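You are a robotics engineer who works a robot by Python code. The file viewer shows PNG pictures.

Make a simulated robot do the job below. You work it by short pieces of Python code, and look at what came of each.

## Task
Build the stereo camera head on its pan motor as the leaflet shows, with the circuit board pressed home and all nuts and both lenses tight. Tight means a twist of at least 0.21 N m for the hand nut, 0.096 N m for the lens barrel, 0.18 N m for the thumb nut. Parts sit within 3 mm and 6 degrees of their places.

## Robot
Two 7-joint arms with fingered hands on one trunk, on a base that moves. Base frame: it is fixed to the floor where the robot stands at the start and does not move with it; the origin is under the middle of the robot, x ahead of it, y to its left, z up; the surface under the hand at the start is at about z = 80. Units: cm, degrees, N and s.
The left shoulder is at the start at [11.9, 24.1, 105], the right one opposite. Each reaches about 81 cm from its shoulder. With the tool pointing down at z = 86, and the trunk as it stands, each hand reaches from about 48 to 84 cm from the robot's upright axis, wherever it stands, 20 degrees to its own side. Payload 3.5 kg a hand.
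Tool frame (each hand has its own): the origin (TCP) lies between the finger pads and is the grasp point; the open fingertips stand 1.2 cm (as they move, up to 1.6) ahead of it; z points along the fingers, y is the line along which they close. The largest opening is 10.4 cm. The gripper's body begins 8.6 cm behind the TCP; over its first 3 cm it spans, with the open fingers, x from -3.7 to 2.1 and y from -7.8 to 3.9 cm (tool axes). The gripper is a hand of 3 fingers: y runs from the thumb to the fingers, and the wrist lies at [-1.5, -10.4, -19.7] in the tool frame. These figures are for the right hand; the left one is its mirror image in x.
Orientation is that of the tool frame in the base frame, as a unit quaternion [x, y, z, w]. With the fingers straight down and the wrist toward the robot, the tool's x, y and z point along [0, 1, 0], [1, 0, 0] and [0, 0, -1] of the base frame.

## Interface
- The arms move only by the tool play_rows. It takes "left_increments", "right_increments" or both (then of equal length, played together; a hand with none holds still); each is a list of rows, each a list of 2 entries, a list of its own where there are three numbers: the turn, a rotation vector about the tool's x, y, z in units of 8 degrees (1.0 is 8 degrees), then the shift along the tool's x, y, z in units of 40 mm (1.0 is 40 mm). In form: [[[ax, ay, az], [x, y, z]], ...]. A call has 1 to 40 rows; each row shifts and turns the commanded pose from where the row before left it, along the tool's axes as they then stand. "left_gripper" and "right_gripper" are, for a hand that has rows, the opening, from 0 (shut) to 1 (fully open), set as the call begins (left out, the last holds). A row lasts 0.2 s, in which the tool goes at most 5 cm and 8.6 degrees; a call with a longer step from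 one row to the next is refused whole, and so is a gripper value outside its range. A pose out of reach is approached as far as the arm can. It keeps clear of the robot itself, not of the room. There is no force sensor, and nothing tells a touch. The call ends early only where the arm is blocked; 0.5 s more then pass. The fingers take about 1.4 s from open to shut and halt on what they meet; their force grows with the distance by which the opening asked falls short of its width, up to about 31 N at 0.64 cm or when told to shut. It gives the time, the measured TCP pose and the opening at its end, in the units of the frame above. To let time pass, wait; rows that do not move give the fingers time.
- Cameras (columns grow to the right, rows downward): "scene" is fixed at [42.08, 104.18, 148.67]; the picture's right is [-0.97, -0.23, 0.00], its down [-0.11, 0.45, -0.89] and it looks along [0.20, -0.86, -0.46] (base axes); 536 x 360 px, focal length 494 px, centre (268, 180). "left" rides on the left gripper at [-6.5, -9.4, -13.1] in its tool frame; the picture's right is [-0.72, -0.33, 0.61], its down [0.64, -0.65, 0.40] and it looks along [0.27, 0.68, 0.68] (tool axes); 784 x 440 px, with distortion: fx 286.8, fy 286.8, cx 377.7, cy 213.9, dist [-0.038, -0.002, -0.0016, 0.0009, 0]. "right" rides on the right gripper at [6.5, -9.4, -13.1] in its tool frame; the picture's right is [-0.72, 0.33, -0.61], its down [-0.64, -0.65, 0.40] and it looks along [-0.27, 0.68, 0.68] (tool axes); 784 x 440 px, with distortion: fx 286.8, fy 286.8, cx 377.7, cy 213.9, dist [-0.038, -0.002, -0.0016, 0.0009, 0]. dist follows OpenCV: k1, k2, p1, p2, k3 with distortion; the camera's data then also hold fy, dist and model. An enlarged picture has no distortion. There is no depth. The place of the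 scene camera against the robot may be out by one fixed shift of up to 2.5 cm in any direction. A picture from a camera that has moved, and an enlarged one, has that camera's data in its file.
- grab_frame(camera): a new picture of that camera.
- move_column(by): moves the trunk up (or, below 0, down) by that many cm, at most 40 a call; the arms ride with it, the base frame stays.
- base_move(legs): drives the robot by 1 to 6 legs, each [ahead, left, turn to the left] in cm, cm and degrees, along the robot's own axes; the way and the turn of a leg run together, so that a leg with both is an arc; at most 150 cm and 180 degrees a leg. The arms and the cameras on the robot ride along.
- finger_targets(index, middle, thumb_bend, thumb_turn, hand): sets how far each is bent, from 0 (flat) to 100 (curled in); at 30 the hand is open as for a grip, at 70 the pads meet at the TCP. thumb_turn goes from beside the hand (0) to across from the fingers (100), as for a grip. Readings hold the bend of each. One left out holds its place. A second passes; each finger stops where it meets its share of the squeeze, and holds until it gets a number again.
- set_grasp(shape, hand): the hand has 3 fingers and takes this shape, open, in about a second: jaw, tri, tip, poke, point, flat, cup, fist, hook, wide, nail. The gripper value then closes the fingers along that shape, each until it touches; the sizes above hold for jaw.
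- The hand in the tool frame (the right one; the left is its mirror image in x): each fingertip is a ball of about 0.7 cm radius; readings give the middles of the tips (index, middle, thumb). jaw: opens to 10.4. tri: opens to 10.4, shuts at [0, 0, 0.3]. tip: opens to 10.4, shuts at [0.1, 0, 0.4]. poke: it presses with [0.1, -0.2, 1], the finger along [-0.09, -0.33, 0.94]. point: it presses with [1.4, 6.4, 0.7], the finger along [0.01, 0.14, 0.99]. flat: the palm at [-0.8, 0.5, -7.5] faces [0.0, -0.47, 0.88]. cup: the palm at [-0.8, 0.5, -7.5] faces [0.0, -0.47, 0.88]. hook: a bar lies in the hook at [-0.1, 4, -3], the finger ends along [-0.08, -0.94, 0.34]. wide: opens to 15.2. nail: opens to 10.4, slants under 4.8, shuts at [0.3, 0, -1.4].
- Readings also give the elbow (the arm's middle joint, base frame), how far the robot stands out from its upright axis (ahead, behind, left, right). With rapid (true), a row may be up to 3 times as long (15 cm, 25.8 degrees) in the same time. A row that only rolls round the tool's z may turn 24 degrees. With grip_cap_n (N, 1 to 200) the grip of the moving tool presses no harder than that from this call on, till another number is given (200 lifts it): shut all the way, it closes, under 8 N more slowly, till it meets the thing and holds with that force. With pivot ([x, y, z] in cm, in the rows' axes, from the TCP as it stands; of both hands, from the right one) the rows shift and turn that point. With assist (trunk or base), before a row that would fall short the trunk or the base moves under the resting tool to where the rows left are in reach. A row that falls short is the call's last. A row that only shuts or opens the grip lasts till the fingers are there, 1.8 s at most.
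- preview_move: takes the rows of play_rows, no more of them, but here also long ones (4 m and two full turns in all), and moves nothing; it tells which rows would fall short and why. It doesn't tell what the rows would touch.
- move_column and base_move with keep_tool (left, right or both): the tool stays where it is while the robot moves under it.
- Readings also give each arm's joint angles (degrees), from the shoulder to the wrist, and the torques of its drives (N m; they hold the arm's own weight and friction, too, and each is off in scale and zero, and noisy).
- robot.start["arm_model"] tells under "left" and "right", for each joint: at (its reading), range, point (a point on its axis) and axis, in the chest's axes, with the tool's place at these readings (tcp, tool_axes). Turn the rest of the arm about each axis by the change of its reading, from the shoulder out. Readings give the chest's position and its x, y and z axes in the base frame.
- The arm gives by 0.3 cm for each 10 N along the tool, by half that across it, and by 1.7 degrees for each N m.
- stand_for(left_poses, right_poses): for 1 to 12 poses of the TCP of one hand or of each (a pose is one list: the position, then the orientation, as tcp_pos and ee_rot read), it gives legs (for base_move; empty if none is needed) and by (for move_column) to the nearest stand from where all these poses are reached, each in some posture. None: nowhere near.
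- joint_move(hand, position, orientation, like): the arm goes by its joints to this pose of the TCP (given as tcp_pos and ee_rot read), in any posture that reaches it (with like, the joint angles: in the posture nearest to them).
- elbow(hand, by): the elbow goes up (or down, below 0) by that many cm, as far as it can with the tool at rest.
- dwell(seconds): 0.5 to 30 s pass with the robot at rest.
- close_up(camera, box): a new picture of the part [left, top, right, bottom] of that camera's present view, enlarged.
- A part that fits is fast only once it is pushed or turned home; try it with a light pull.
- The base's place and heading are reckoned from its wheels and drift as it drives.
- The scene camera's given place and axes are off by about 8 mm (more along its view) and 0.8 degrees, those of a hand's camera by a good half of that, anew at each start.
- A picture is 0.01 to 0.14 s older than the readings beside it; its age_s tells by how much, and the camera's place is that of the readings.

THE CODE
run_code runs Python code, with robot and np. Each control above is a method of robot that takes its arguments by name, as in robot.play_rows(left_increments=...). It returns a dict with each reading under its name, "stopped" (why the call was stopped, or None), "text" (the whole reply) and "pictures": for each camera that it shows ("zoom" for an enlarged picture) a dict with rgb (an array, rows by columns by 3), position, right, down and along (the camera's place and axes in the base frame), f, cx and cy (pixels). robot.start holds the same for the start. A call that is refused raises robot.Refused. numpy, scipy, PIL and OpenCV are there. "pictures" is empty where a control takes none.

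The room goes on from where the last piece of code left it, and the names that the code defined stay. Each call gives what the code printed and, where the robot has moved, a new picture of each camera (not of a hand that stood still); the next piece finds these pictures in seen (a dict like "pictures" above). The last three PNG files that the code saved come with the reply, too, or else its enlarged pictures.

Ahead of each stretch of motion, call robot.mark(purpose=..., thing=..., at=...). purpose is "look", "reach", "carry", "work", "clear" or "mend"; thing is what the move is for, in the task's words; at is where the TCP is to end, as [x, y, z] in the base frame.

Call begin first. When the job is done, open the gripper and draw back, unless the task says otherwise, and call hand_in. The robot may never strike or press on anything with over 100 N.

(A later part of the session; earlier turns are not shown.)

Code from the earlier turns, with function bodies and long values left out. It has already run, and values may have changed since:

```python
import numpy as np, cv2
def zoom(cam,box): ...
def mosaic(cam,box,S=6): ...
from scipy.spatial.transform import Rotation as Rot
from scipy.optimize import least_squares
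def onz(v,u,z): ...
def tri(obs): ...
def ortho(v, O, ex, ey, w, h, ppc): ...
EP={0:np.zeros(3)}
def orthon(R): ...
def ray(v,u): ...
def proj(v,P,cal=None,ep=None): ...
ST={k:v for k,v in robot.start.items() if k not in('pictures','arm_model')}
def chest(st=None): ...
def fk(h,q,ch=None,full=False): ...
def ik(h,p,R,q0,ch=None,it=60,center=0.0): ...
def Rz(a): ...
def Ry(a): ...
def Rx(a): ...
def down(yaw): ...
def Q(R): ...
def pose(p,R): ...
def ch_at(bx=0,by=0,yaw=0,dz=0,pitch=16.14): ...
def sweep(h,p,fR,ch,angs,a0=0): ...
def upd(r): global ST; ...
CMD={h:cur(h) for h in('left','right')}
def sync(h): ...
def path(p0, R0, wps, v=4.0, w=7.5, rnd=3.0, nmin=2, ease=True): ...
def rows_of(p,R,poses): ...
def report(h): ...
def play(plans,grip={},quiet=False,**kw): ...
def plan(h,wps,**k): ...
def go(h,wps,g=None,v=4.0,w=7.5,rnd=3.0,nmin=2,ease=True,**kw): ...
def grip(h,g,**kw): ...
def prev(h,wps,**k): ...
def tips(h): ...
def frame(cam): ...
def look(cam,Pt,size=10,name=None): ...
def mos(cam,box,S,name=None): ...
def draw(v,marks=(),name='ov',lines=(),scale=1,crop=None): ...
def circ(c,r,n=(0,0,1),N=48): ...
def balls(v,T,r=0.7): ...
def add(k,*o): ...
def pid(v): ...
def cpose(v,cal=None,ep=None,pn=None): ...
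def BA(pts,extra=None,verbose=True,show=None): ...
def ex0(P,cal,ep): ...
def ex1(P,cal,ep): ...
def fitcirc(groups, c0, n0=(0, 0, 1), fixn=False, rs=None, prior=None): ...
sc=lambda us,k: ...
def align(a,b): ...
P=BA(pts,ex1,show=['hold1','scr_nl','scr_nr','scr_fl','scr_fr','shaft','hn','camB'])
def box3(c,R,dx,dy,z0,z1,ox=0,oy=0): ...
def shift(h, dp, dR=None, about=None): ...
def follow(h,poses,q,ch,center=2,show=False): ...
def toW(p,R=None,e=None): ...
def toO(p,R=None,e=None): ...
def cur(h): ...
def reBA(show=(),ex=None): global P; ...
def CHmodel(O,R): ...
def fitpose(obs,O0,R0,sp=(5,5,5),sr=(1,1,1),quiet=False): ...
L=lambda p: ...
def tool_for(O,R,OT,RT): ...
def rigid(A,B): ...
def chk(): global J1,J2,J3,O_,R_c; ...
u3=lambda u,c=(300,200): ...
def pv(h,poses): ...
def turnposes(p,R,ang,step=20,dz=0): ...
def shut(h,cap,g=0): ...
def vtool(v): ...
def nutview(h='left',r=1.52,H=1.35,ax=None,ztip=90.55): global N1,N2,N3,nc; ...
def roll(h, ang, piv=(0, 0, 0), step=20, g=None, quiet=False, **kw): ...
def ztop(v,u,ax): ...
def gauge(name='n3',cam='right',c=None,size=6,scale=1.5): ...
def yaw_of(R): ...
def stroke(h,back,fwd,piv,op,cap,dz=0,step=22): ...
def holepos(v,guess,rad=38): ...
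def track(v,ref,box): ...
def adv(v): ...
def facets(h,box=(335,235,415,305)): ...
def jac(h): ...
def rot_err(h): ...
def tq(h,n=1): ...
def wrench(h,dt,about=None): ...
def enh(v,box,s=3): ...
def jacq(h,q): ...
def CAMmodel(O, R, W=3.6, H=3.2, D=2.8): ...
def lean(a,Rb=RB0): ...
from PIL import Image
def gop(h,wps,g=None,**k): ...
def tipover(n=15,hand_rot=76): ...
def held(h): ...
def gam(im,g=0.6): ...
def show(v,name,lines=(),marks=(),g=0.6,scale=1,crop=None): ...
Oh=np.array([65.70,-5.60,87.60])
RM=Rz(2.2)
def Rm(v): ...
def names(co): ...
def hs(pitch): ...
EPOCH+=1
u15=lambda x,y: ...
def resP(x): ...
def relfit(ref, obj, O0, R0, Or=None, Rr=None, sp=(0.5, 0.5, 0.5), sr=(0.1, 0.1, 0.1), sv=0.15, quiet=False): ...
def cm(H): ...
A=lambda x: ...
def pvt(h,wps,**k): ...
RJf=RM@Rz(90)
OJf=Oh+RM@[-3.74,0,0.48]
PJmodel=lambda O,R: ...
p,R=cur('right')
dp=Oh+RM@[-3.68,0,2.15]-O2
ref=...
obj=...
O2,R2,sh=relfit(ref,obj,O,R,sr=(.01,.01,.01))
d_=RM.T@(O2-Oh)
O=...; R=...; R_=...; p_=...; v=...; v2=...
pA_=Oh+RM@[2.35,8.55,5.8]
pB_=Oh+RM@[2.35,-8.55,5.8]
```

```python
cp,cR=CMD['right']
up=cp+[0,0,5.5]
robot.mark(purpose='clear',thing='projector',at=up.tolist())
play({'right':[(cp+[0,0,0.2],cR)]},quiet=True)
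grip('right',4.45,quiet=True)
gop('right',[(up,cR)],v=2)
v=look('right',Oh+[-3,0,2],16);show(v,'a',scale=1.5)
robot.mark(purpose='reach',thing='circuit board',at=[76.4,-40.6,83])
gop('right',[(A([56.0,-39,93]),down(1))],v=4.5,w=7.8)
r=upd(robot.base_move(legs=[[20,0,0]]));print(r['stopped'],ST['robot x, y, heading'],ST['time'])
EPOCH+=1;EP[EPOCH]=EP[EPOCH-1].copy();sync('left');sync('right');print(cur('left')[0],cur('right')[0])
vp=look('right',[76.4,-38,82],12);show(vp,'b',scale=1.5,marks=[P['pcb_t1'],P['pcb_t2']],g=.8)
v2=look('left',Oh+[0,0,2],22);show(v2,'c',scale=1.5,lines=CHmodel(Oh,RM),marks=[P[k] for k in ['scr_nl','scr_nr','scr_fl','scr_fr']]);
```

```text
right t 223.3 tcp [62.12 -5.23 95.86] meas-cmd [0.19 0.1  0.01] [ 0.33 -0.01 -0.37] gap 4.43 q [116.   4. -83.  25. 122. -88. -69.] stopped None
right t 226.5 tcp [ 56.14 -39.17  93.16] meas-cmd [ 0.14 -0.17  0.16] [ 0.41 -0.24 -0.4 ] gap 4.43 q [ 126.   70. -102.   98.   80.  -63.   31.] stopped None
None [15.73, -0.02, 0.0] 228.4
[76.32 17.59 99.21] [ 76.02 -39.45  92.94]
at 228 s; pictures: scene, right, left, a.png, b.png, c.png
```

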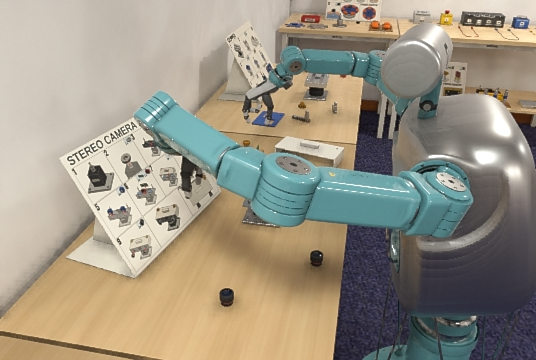

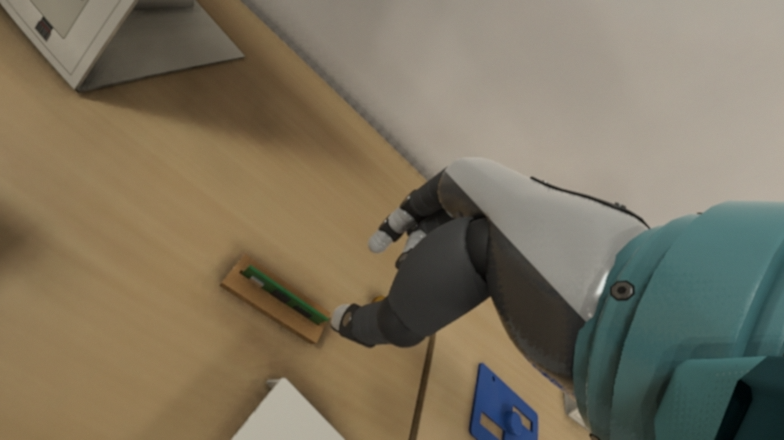

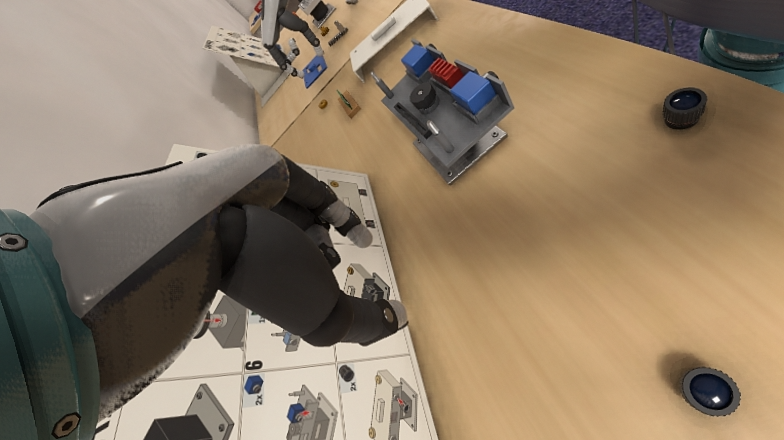

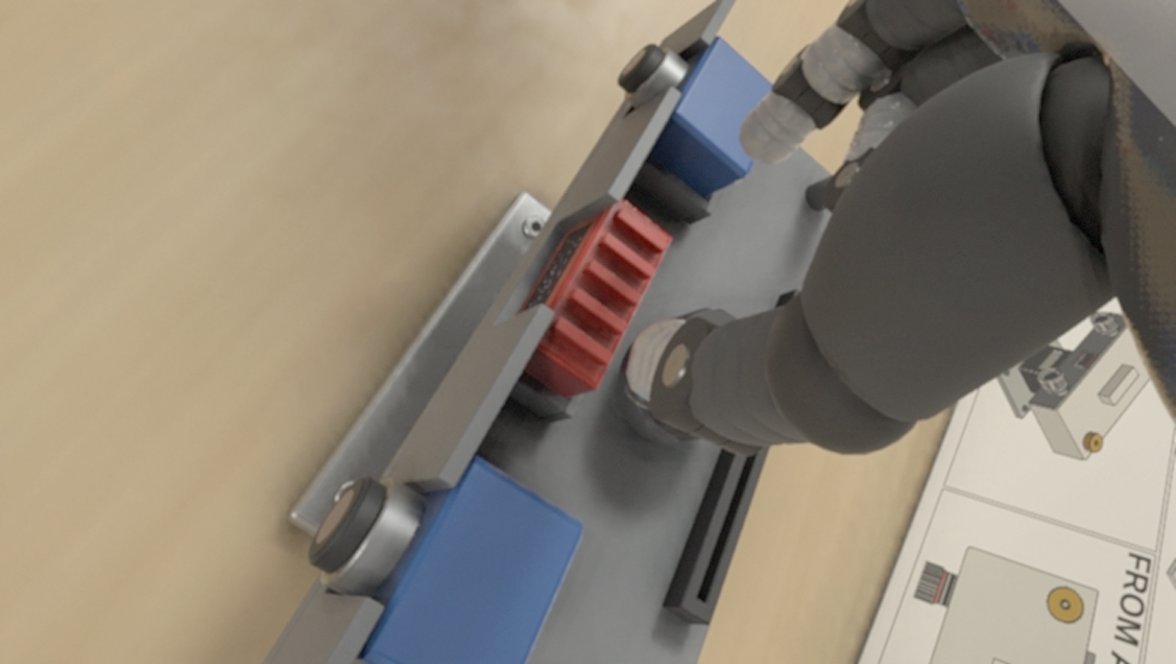

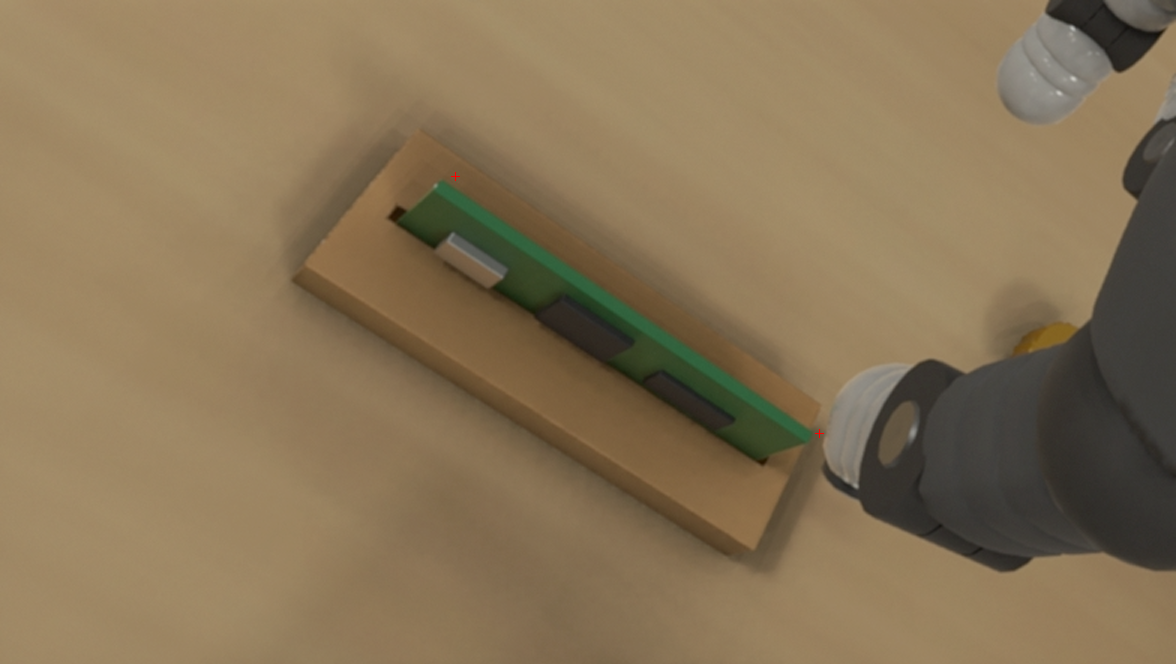

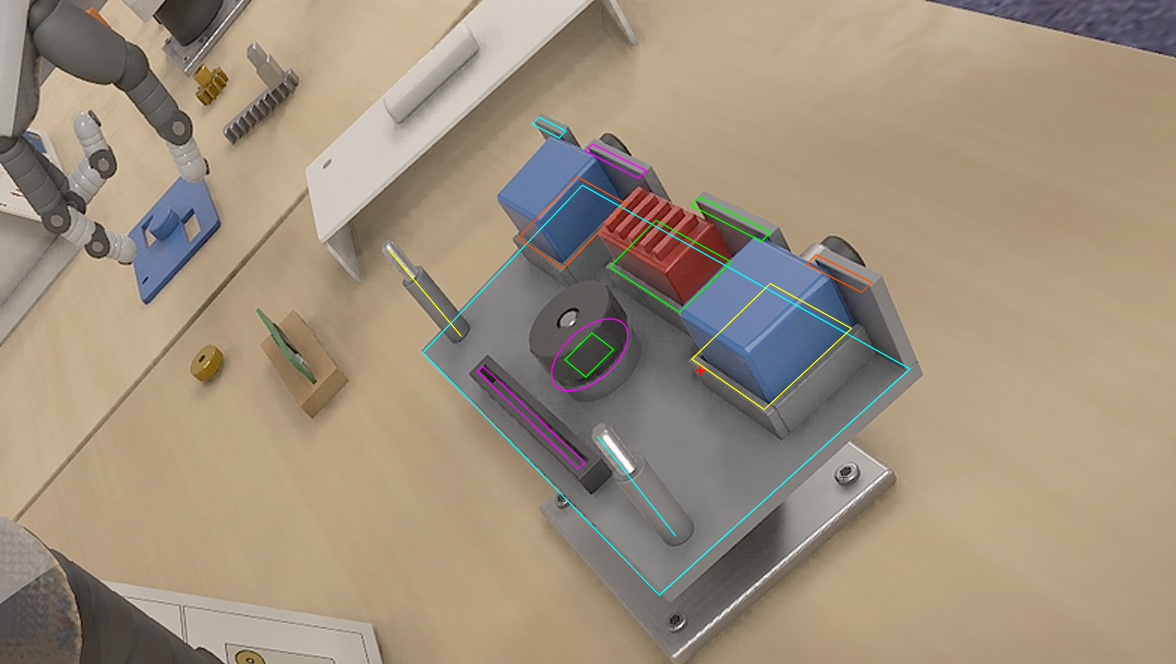

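```python
v3=look('left',[76.4,-38,82],5);show(v3,'a',scale=1.5,g=.8)
v4=look('scene',[76.4,-38,82],8);show(v4,'b',scale=1.5,g=.8)
v5=mos('left',[230,325,370,440],6);im=np.rot90(v5['rgb'],-1);Image.fromarray(im).save('c.png')
print([ (k,np.round(P[k],2)) for k in P])
```

```text
[('scr_nl', array([61.73, -0.69, 81.01])), ('scr_nr', array([ 61.95, -10.49,  81.01])), ('scr_fl', array([69.53, -0.52, 81.  ])), ('shaft', array([65.73, -5.49, 90.56])), ('tn1', array([ 63.96, -21.77,  81.15])), ('camA', array([52.03, -4.01, 84.21])), ('camB', array([72.56, 15.48, 84.21])), ('hn', array([72.57, 24.78, 81.64])), ('lensA', array([49.49, 12.71, 82.76])), ('lensB', array([65.73, 30.12, 82.76])), ('bear', array([ 51.28, -25.37,  80.82])), ('g1', array([90.14, 16.19, 88.64])), ('g2', array([85.88, 16.93, 81.06])), ('g3', array([83.44,  1.98, 81.07])), ('g4', array([91.32, -4.37, 96.32])), ('g5', array([92.69,  5.57, 96.34])), ('g6', array([87.48, 26.82, 81.1 ])), ('g8', array([ 93.93, -14.94, 103.77])), ('g9', array([100.43,  24.68, 103.78])), ('tA', array([85.81, -1.53, 86.17])), ('tB', array([ 84.37, -10.29,  86.18])), ('postA', array([ 82.01, -27.54,  85.37])), ('scr_fr', array([ 69.72, -10.32,  81.01])), ('tn2', array([ 82.32, -48.66,  81.15])), ('cov_hB', array([ 50.48, -44.21,  84.02])), ('cov_hA', array([ 67.22, -48.15,  84.02])), ('pcb_t1', array([ 76.46, -34.12,  83.17])), ('pcb_t2', array([ 76.52, -42.47,  83.17])), ('hold1', array([ 74.79, -33.37,  79.99])), ('wallA', array([ 81.3 , -35.11,  83.84])), ('bear2', array([ 53.  , -25.65,  80.82])), ('postB', array([ 99.13, -25.99,  85.33])), ('g7', array([ 80.97, -12.84,  81.12])), ('ch_rA', array([ 80.52, -26.14,  80.44])), ('ch_rB', array([100.36, -24.35,  80.44])), ('ch_w1b', array([ 83.57, -34.95,  83.82])), ('ch_w3a', array([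 92.83, -34.09,  83.81])), ('hub_h1', array([ 91.44, -28.43,  81.35])), ('hub_h2', array([ 91.59, -29.69,  81.32])), ('hub_h3', array([ 89.99, -29.83,  81.34])), ('hub_h4', array([ 89.85, -28.58,  81.36])), ('c1_postA', array([68.2 ,  3.14, 97.05])), ('c1_h1', array([66.61, -6.22, 92.88])), ('c1_h2', array([65.39, -6.31, 92.9 ])), ('c1_h3', array([65.34, -4.58, 93.01])), ('c1_h4', array([66.57, -4.59, 92.91])), ('c1_slotA', array([68.81, -1.17, 93.01])), ('c1_rA', array([69.76,  4.59, 92.16])), ('c1_w1a', array([60.63,  4.33, 95.32])), ('c1_w1b', array([60.68,  2.01, 95.34])), ('c1_w2a', array([60.71, -0.13, 95.33])), ('c1_w2b', array([60.79, -4.  , 95.28])), ('pB', array([ 68.38, -14.  ,  93.11])), ('rB', array([ 70.  , -15.35,  88.14]))]
at 228 s; pictures: a.png, b.png, c.png
```

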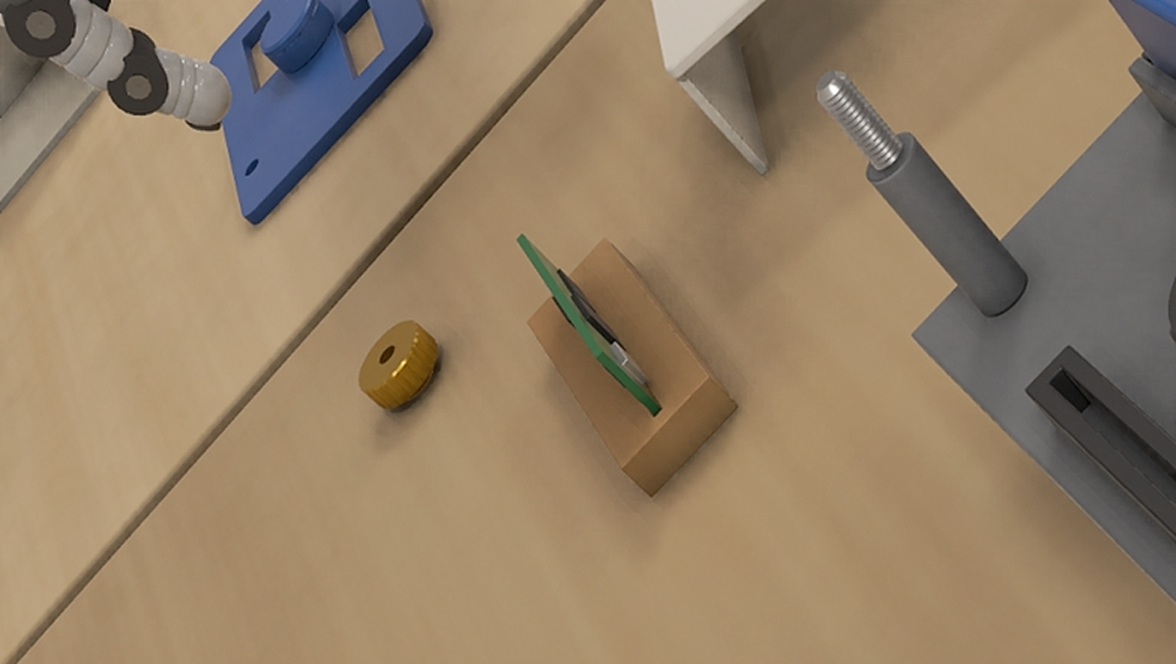

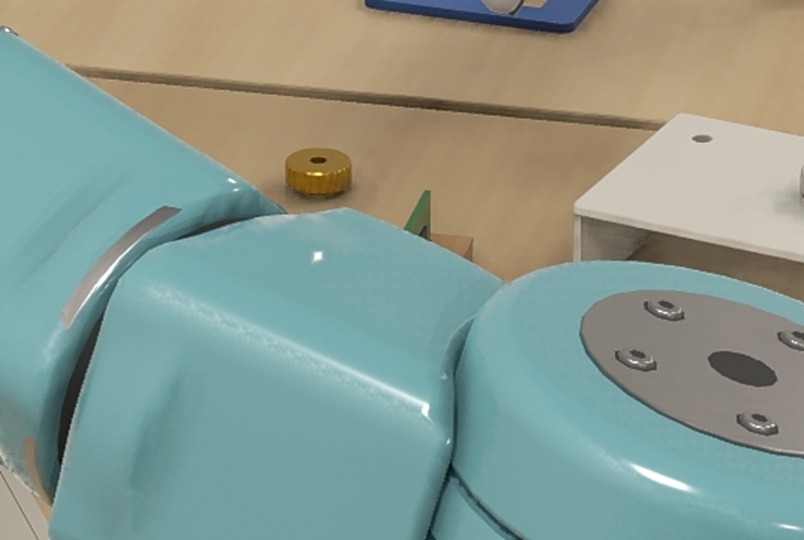

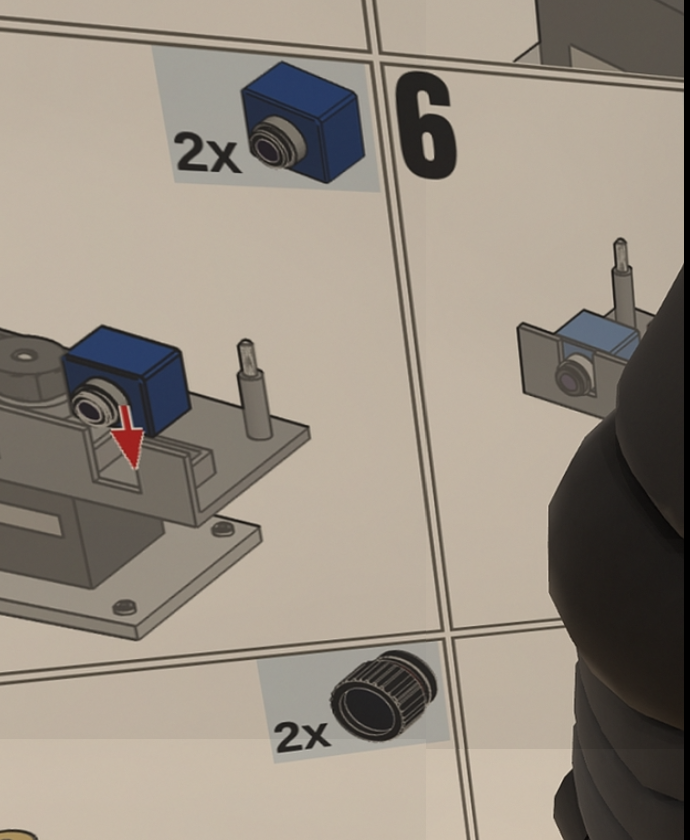

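```python
b1,e1=tri([(vp,u15(443,186)),(v3,u15(600,355))]);b2,e2=tri([(vp,u15(810,436)),(v3,u15(521,237)),(v4,u15(427,191))]);print(b1,e1,b2,e2)
zt=(b1[2]+b2[2])/2
c1=onz(vp,u15(443,186),zt);c2=onz(vp,u15(810,436),zt);print(c1,c2,np.linalg.norm(c1-c2))
# chips (front face)
for nm,u in [('big tl',(566,297)),('big tr',(634,343)),('small tl',(662,371)),('small tr',(734,421)),('conn tl',(452,234))]:
    o,d=ray(vp,u15(*u));X=c1[0]-0.2;q=o+d*(X-o[0])/d[0];print(nm,q-(c1+c2)/2)
OPc=(c1+c2)/2;yP=np.degrees(np.arctan2(*(c1-c2)[[1,0]]))-90;print(OPc,yP)
RP=Rz(yP)
def PCBmodel(O,R,H=2.9,L=8.2): return [box3(O,R,0.18,L,-H,0)]
pgP=OPc+RP@[0,-2.1,-0.6+0.35]
robot.mark(purpose='reach',thing='circuit board',at=pgP.tolist())
r=upd(robot.set_grasp(shape='jaw',hand='right'))
gop('right',[(pgP+[0,0,2.2],down(yP))],g=3.0,v=2.2)
print(ST['right_fingertips'])
v=look('right',OPc,11);show(v,'a',lines=PCBmodel(OPc,RP)+balls(v,tips('right')),g=.8,scale=1.5)
v3=look('left',OPc,5);show(v3,'b',lines=PCBmodel(OPc,RP)+balls(v3,tips('right')),g=.8,scale=1.5);
```

```text
[ 76.16 -34.06  83.31] [0.01232760035479825, 0.012327600354806902] [ 76.37 -42.26  83.32] [0.057069703867784094, 0.060164394714717004, 0.10848515095644054]
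[ 76.14 -34.06  83.31] [ 76.31 -42.27  83.31] 8.216654308284058
big tl [-0.28  1.18 -0.35]
big tr [-0.28 -0.31 -0.28]
small tl [-0.28 -1.12 -0.59]
small tr [-0.28 -2.81 -0.57]
conn tl [-0.28  3.4  -0.97]
[ 76.23 -38.17  83.31] 1.1591772599814334
right t 231.8 tcp [ 76.24 -40.23  85.21] meas-cmd [-0.03  0.04 -0.05] [ 0.24 -0.08 -0.07] gap 3.05 q [ 116.   71. -104.   98.   74.  -52.   32.] stopped None
[[0.56, 2.25, 0.39], [-1.09, 2.19, 0.33], [0.02, -2.25, 0.32]]
at 232 s; pictures: scene, right, a.png, b.png
```

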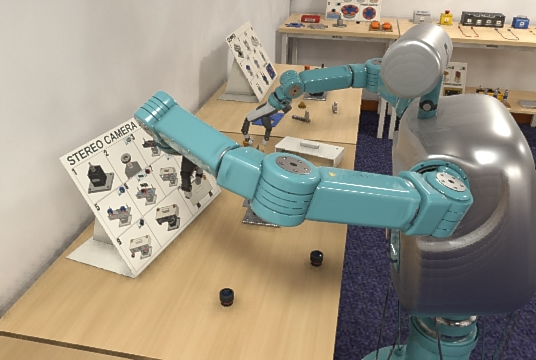

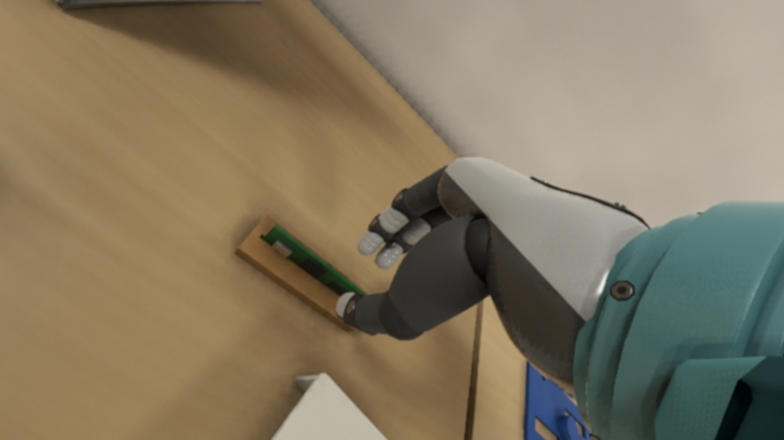

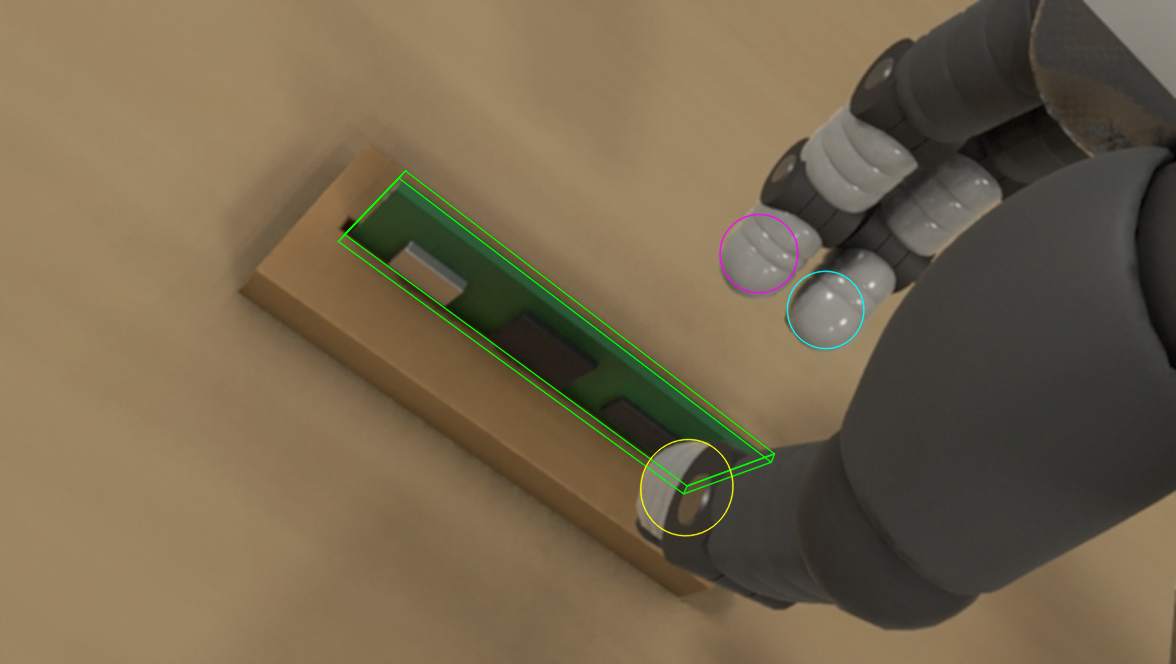

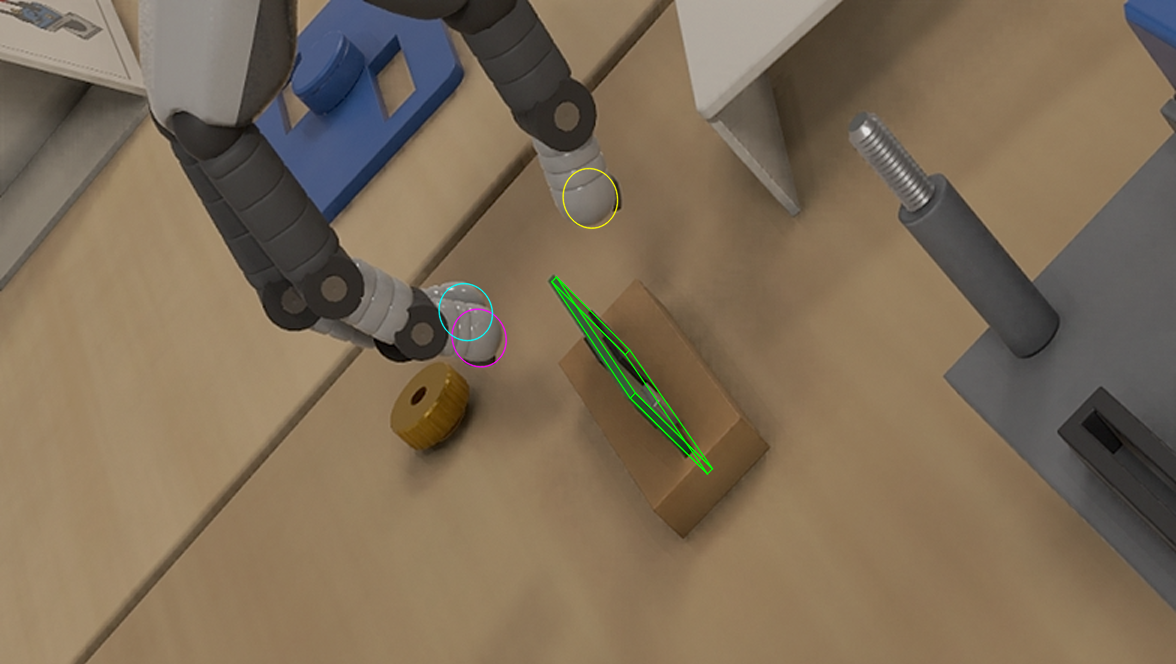

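```python
pgP=OPc+RP@[0.0,-2.2,-0.8+0.35]
gop('right',[(pgP,down(yP))],v=1.2)
g=shut('right',14);print(g,(tips('right')-OPc)@RP)
v=look('right',OPc,10);show(v,'a',lines=PCBmodel(OPc,RP)+balls(v,tips('right')),g=.8,scale=1.5)
v3=look('left',OPc,5);show(v3,'b',lines=PCBmodel(OPc,RP),g=.8,scale=1.5);
```

```text
right t 233.0 tcp [ 76.23 -40.37  83.05] meas-cmd [-0.04 -0.    0.19] [ 0.24 -0.08 -0.07] gap 3.05 q [ 113.   71. -105.   98.   72.  -49.   34.] stopped None
right t 235.4 tcp [ 76.31 -40.31  83.09] meas-cmd [0.04 0.06 0.23] [ 0.16 -0.16 -0.07] gap 0.02 q [ 113.   71. -105.   98.   72.  -49.   34.] stopped None
[[0.59, 0.47, 0.43], [-1.08, 0.58, 0.37], [0.07, -0.71, 0.26]]
0.02 [[ 0.52 -1.55 -0.65]
 [ 0.62 -3.22 -0.59]
 [-0.67 -2.07 -0.48]]
at 235 s; pictures: scene, right, a.png, b.png
```

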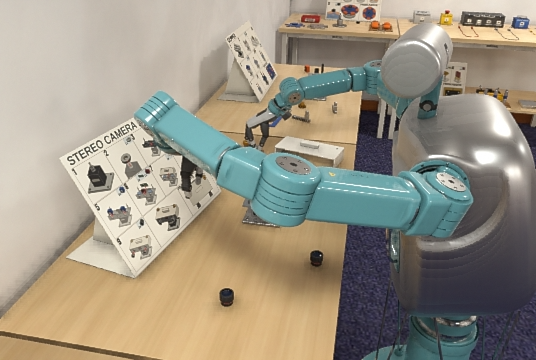

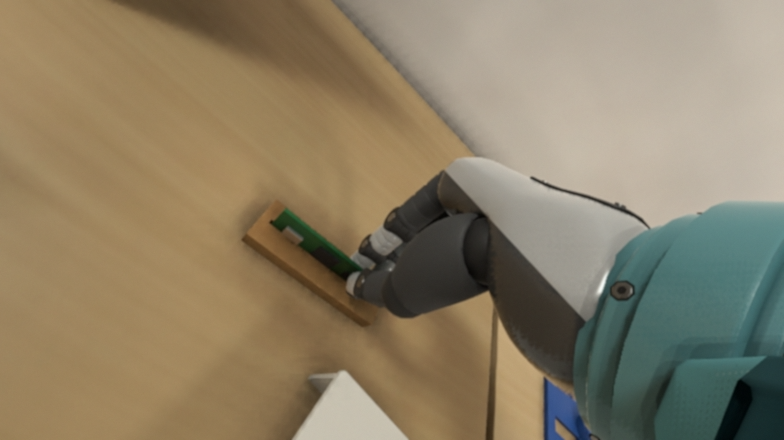

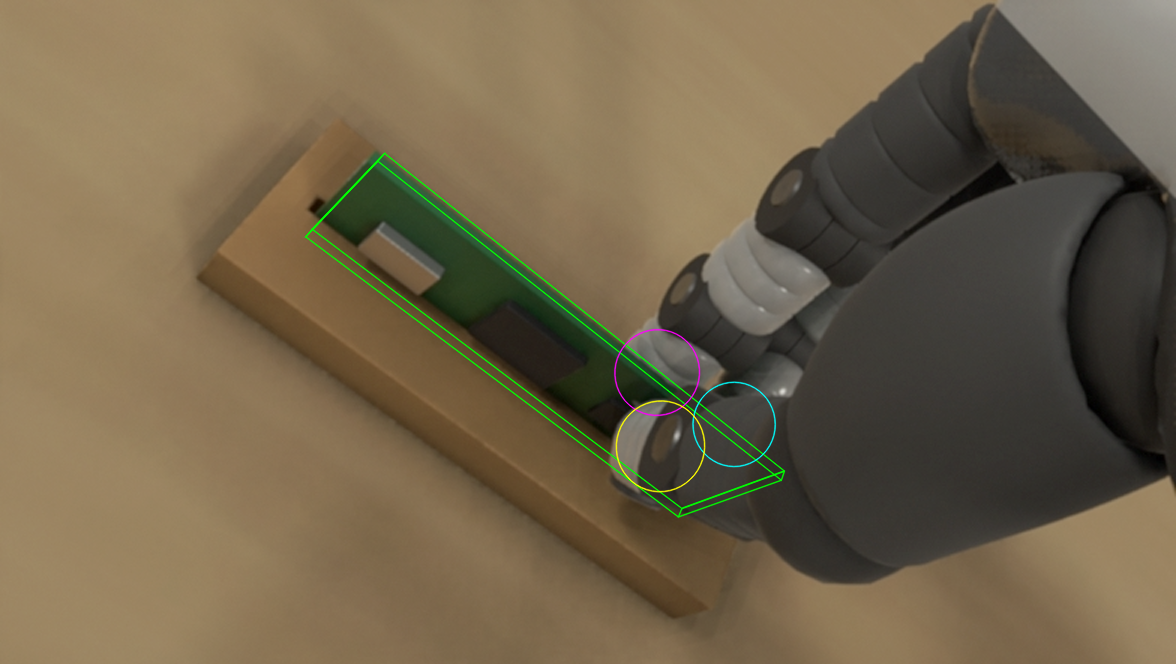

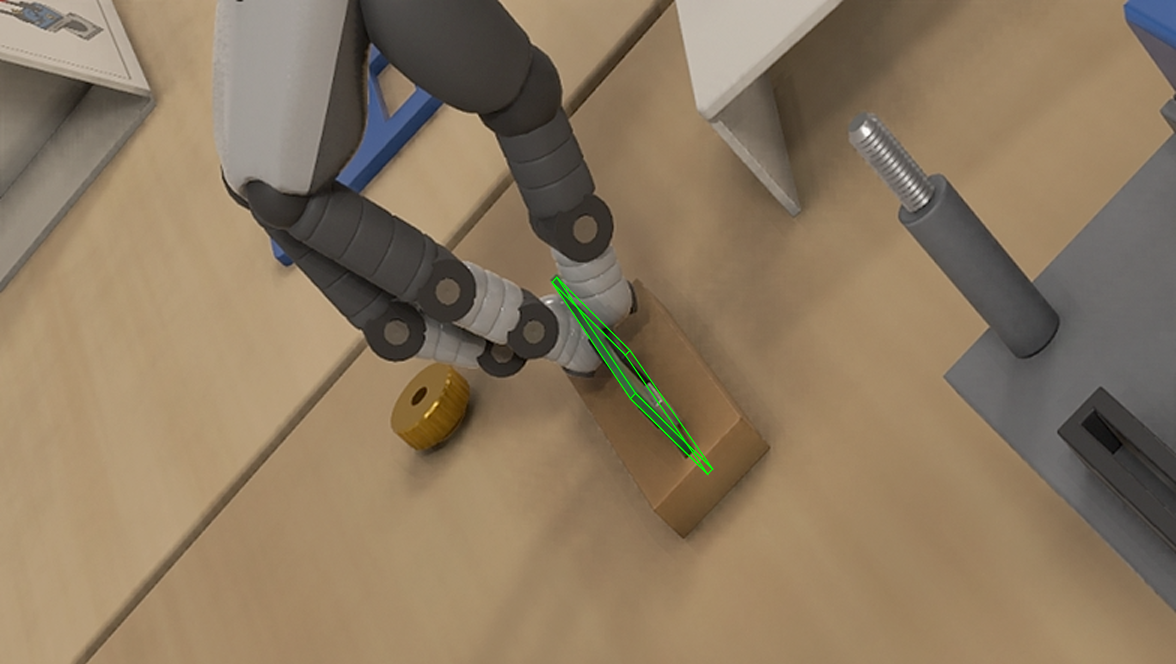

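```python
p,R=cur('right');OT=R.T@(OPc-p);RT=R.T@RP
OPf=Oh+RM@[2.86,0,3.5]
pt,Rt=tool_for(OPf,RM,OT,RT);print(pt)
robot.mark(purpose='carry',thing='circuit board',at=pt.tolist())
cp,cR=CMD['right']
gop('right',[(cp+[0,0,3.2],cR)],v=0.9)
O,R=held('right');print(ST['right_finger_gap'],ST['right_fingertips'])
v=look('right',O+[0,0,-1.5],11);show(v,'a',lines=PCBmodel(O,R),g=.8,scale=1.5)
v3=look('left',O+[0,0,-2],5);show(v3,'b',lines=PCBmodel(O,R),g=.8,scale=1.5);show(v3,'c',g=.8,scale=1.5);
```

```text
[68.68 -7.63 90.88]
right t 237.1 tcp [ 76.26 -40.26  86.18] meas-cmd [-0.01  0.11  0.12] [0.16 0.   0.09] gap 0.02 q [ 120.   71. -107.   98.   76.  -53.   32.] stopped None
0.02 [[0.61, 0.44, 0.4], [-1.11, 0.75, 0.28], [0.07, -0.71, 0.26]]
at 237 s; pictures: scene, right, a.png, b.png, c.png
```

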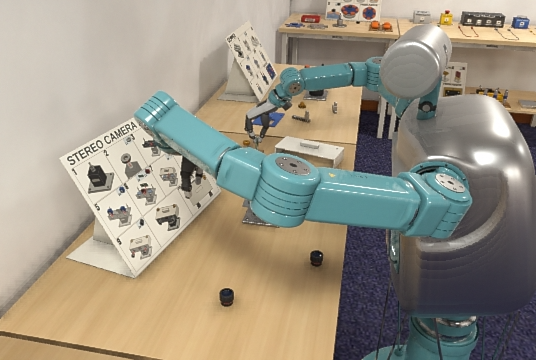

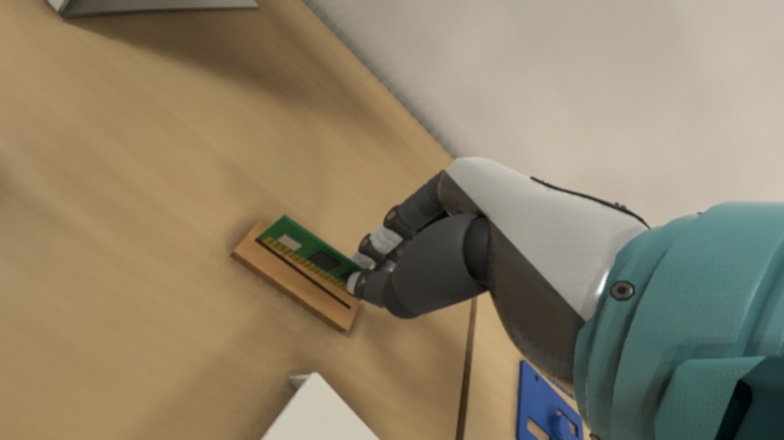

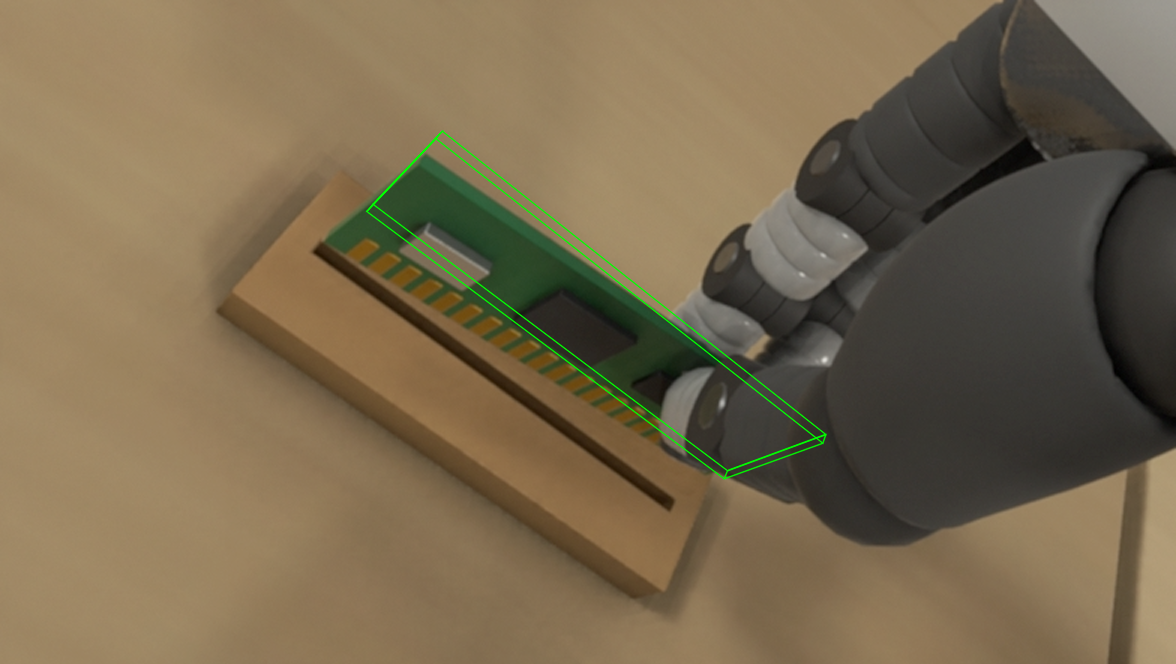

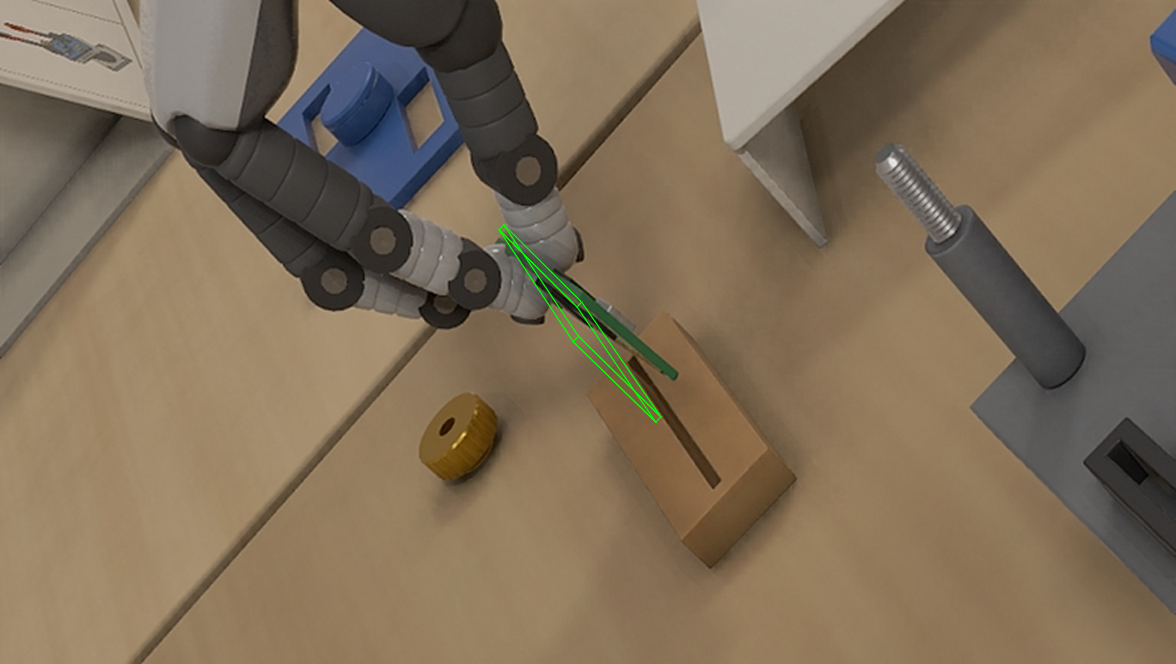

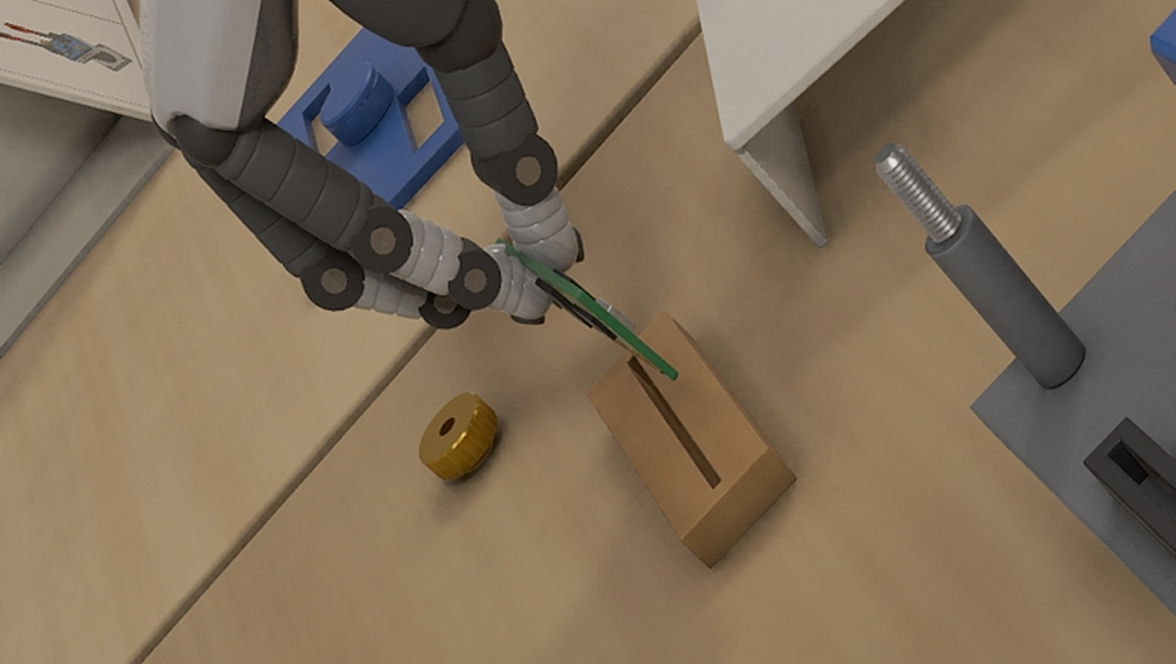

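```python
def linefit(pobs,lobs,O0,R0,H0=2.9,sp=(.5,.5,.5),sr=(.3,.3,.3),sv=0.1,ref=(),fitH=True,quiet=False):
    # board: points (picture,pixel,(x,y,k)) with z=-k*H ; lines (picture,pixel,(x,k)) along the board's length
    vs_=[]
    for o_ in list(ref)+pobs+lobs:
        if not any(o_[0] is w for w in vs_): vs_.append(o_[0])
    idx=lambda w:[i for i,z in enumerate(vs_) if z is w][0]
    def un(x): return O0+x[:3],cv2.Rodrigues(x[3:6])[0]@R0,H0+x[6]
    def res(x):
        O_1,R_1,H_=un(x);out=[]
        for w,u,m in ref:
            o,d=ray(w,u);e=Oh+RM@A(m)+x[7+3*idx(w):10+3*idx(w)]-o;out+=list((e-d*(d@e))/0.04)
        for w,u,m in pobs:
            o,d=ray(w,u);e=O_1+R_1@[m[0],m[1],-m[2]*H_]+x[7+3*idx(w):10+3*idx(w)]-o;out+=list((e-d*(d@e))/0.04)
        for w,u,m in lobs:
            o,d=ray(w,u);e=O_1+R_1@[m[0],0,-m[1]*H_]+x[7+3*idx(w):10+3*idx(w)]-o;n=np.cross(d,R_1[:,1]);out.append(e@n/np.linalg.norm(n)/0.03)
        return np.r_[out,x[:3]/sp,x[3:6]/sr,x[6]/(0.5 if fitH else 0.001),x[7:]/sv]
    s=least_squares(res,np.zeros(7+3*len(vs_)));O_1,R_1,H_=un(s.x)
    C=np.linalg.inv(s.jac.T@s.jac);n=len(ref)+len(pobs)
    if not quiet: print('res',np.linalg.norm(s.fun[:3*n].reshape(-1,3),axis=1)*.04,s.fun[3*n:3*n+len(lobs)]*.03,'H',H_,'shifts',s.x[7:].reshape(-1,3),'sd',np.sqrt(np.diag(C))[:3],np.degrees(np.sqrt(np.diag(C))[3:6]))
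    return O_1,R_1,H_,s.x[7:].reshape(-1,3)
pob=[(v,u15(423,158),(0,4.1,0)),(v,u15(324,238),(-.09,4.1,1)),(v3,u15(582,298),(0,4.1,0)),(v3,u15(674,377),(0,4.1,1)),(v3,u15(501,243),(0,-4.1,0))]
lob=[(v,u15(655,443),(-.09,1)),(v,u15(700,344),(0,0))]
O2,R2,HP,sh=linefit(pob,lob,O,R)
print(O2-O,np.degrees(Rot.from_matrix(R2).as_rotvec()))
show(v,'a',lines=PCBmodel(O2+sh[0],R2,HP),g=.8,scale=1.5);show(v3,'b',lines=PCBmodel(O2+sh[1],R2,HP),g=.8,scale=1.5);
```

```text
res [0.03 0.03 0.01 0.04 0.02] [ 0.01 -0.03] H 2.951177341345654 shifts [[-0.04  0.01  0.01]
 [ 0.03 -0.01 -0.  ]] sd [0.08 0.1  0.1 ] [0.37 0.75 0.28]
[-0.26  0.04  0.16] [5.02 5.13 9.18]
at 237 s; pictures: a.png, b.png
```

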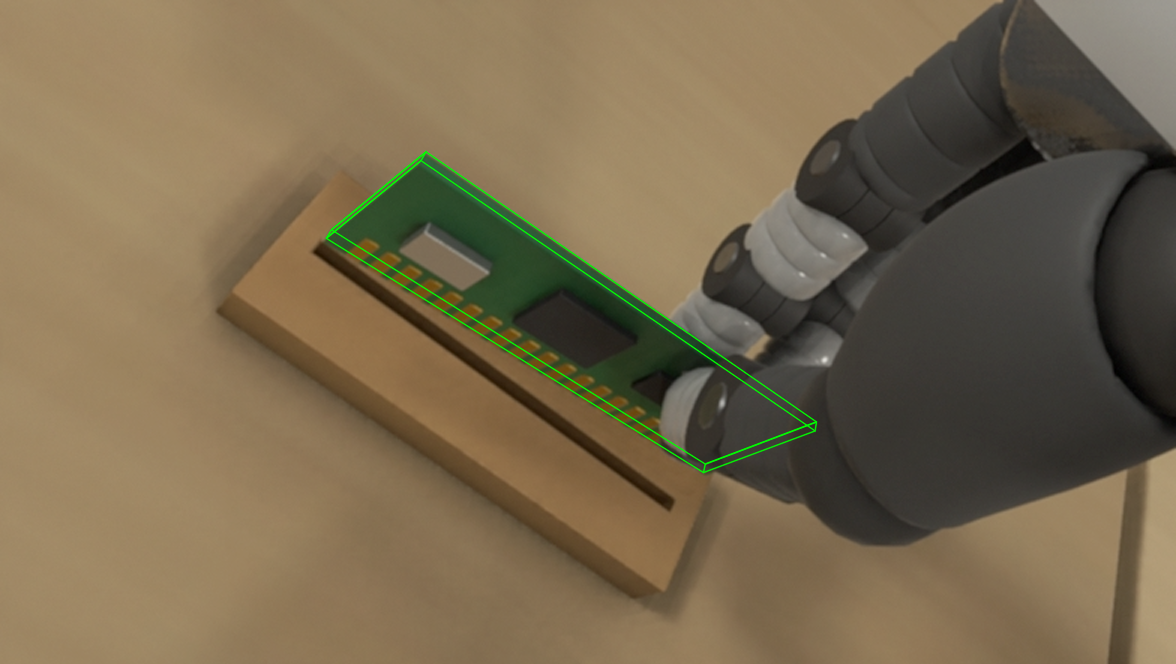

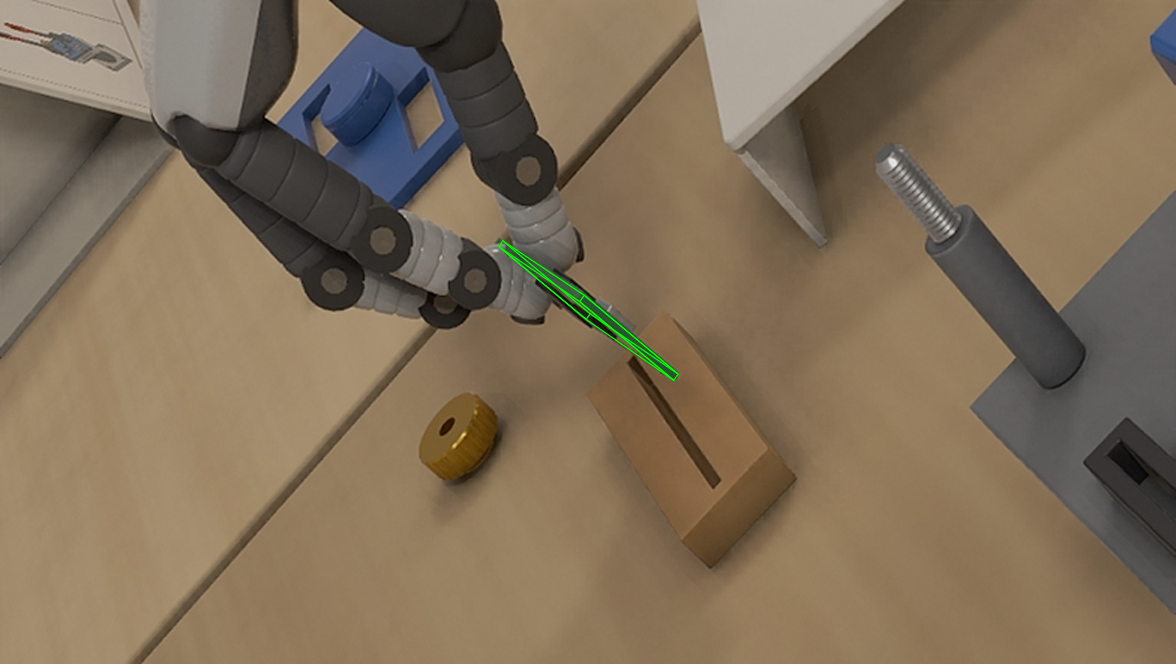

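```python
HP=3.0;PCBmodel=lambda O,R,H=3.0:[box3(O,R,0.18,8.2,-H,0)]
pt_,Rt_=vtool(v);OT=Rt_.T@(O2+sh[0]-pt_);RT=Rt_.T@R2
OPf=Oh+RM@[2.86,0,3.5]
pt,Rt=tool_for(OPf,RM,OT,RT);print(pt)
hov=pt+[0,0,1.75]
gop('right',[(A([74.5,-25,93.2]),Rt),(hov+[3.6,-1.5,0.8],Rt),(hov+[0,0,0.5],Rt),(hov,Rt)],v=3.2,rnd=2.0)
O,R=held('right');print('in chassis',RM.T@(O-Oh),ST['right_finger_gap'],ST['right_fingertips'])
v=look('right',O+[0,0,-2.5],11);show(v,'a',g=.6,scale=1.5);show(v,'c',lines=PCBmodel(O,R)+CHmodel(Oh,RM),g=.6,scale=1.5)
v3=look('left',O+[0,0,-2],9);show(v3,'b',g=.6,scale=1.5);
```

```text
[68.67 -7.69 90.89]
right t 240.6 tcp [68.49 -7.64 92.74] meas-cmd [-0.17  0.05  0.1 ] [0.29 0.02 0.06] gap 0.02 q [128.  24. -98. 120.  66. -92.  99.] stopped None
in chassis [2.69 0.05 5.36] 0.02 [[0.74, 0.41, 0.37], [-1.11, 0.75, 0.28], [0.07, -0.71, 0.26]]
at 241 s; pictures: scene, right, a.png, c.png, b.png
```

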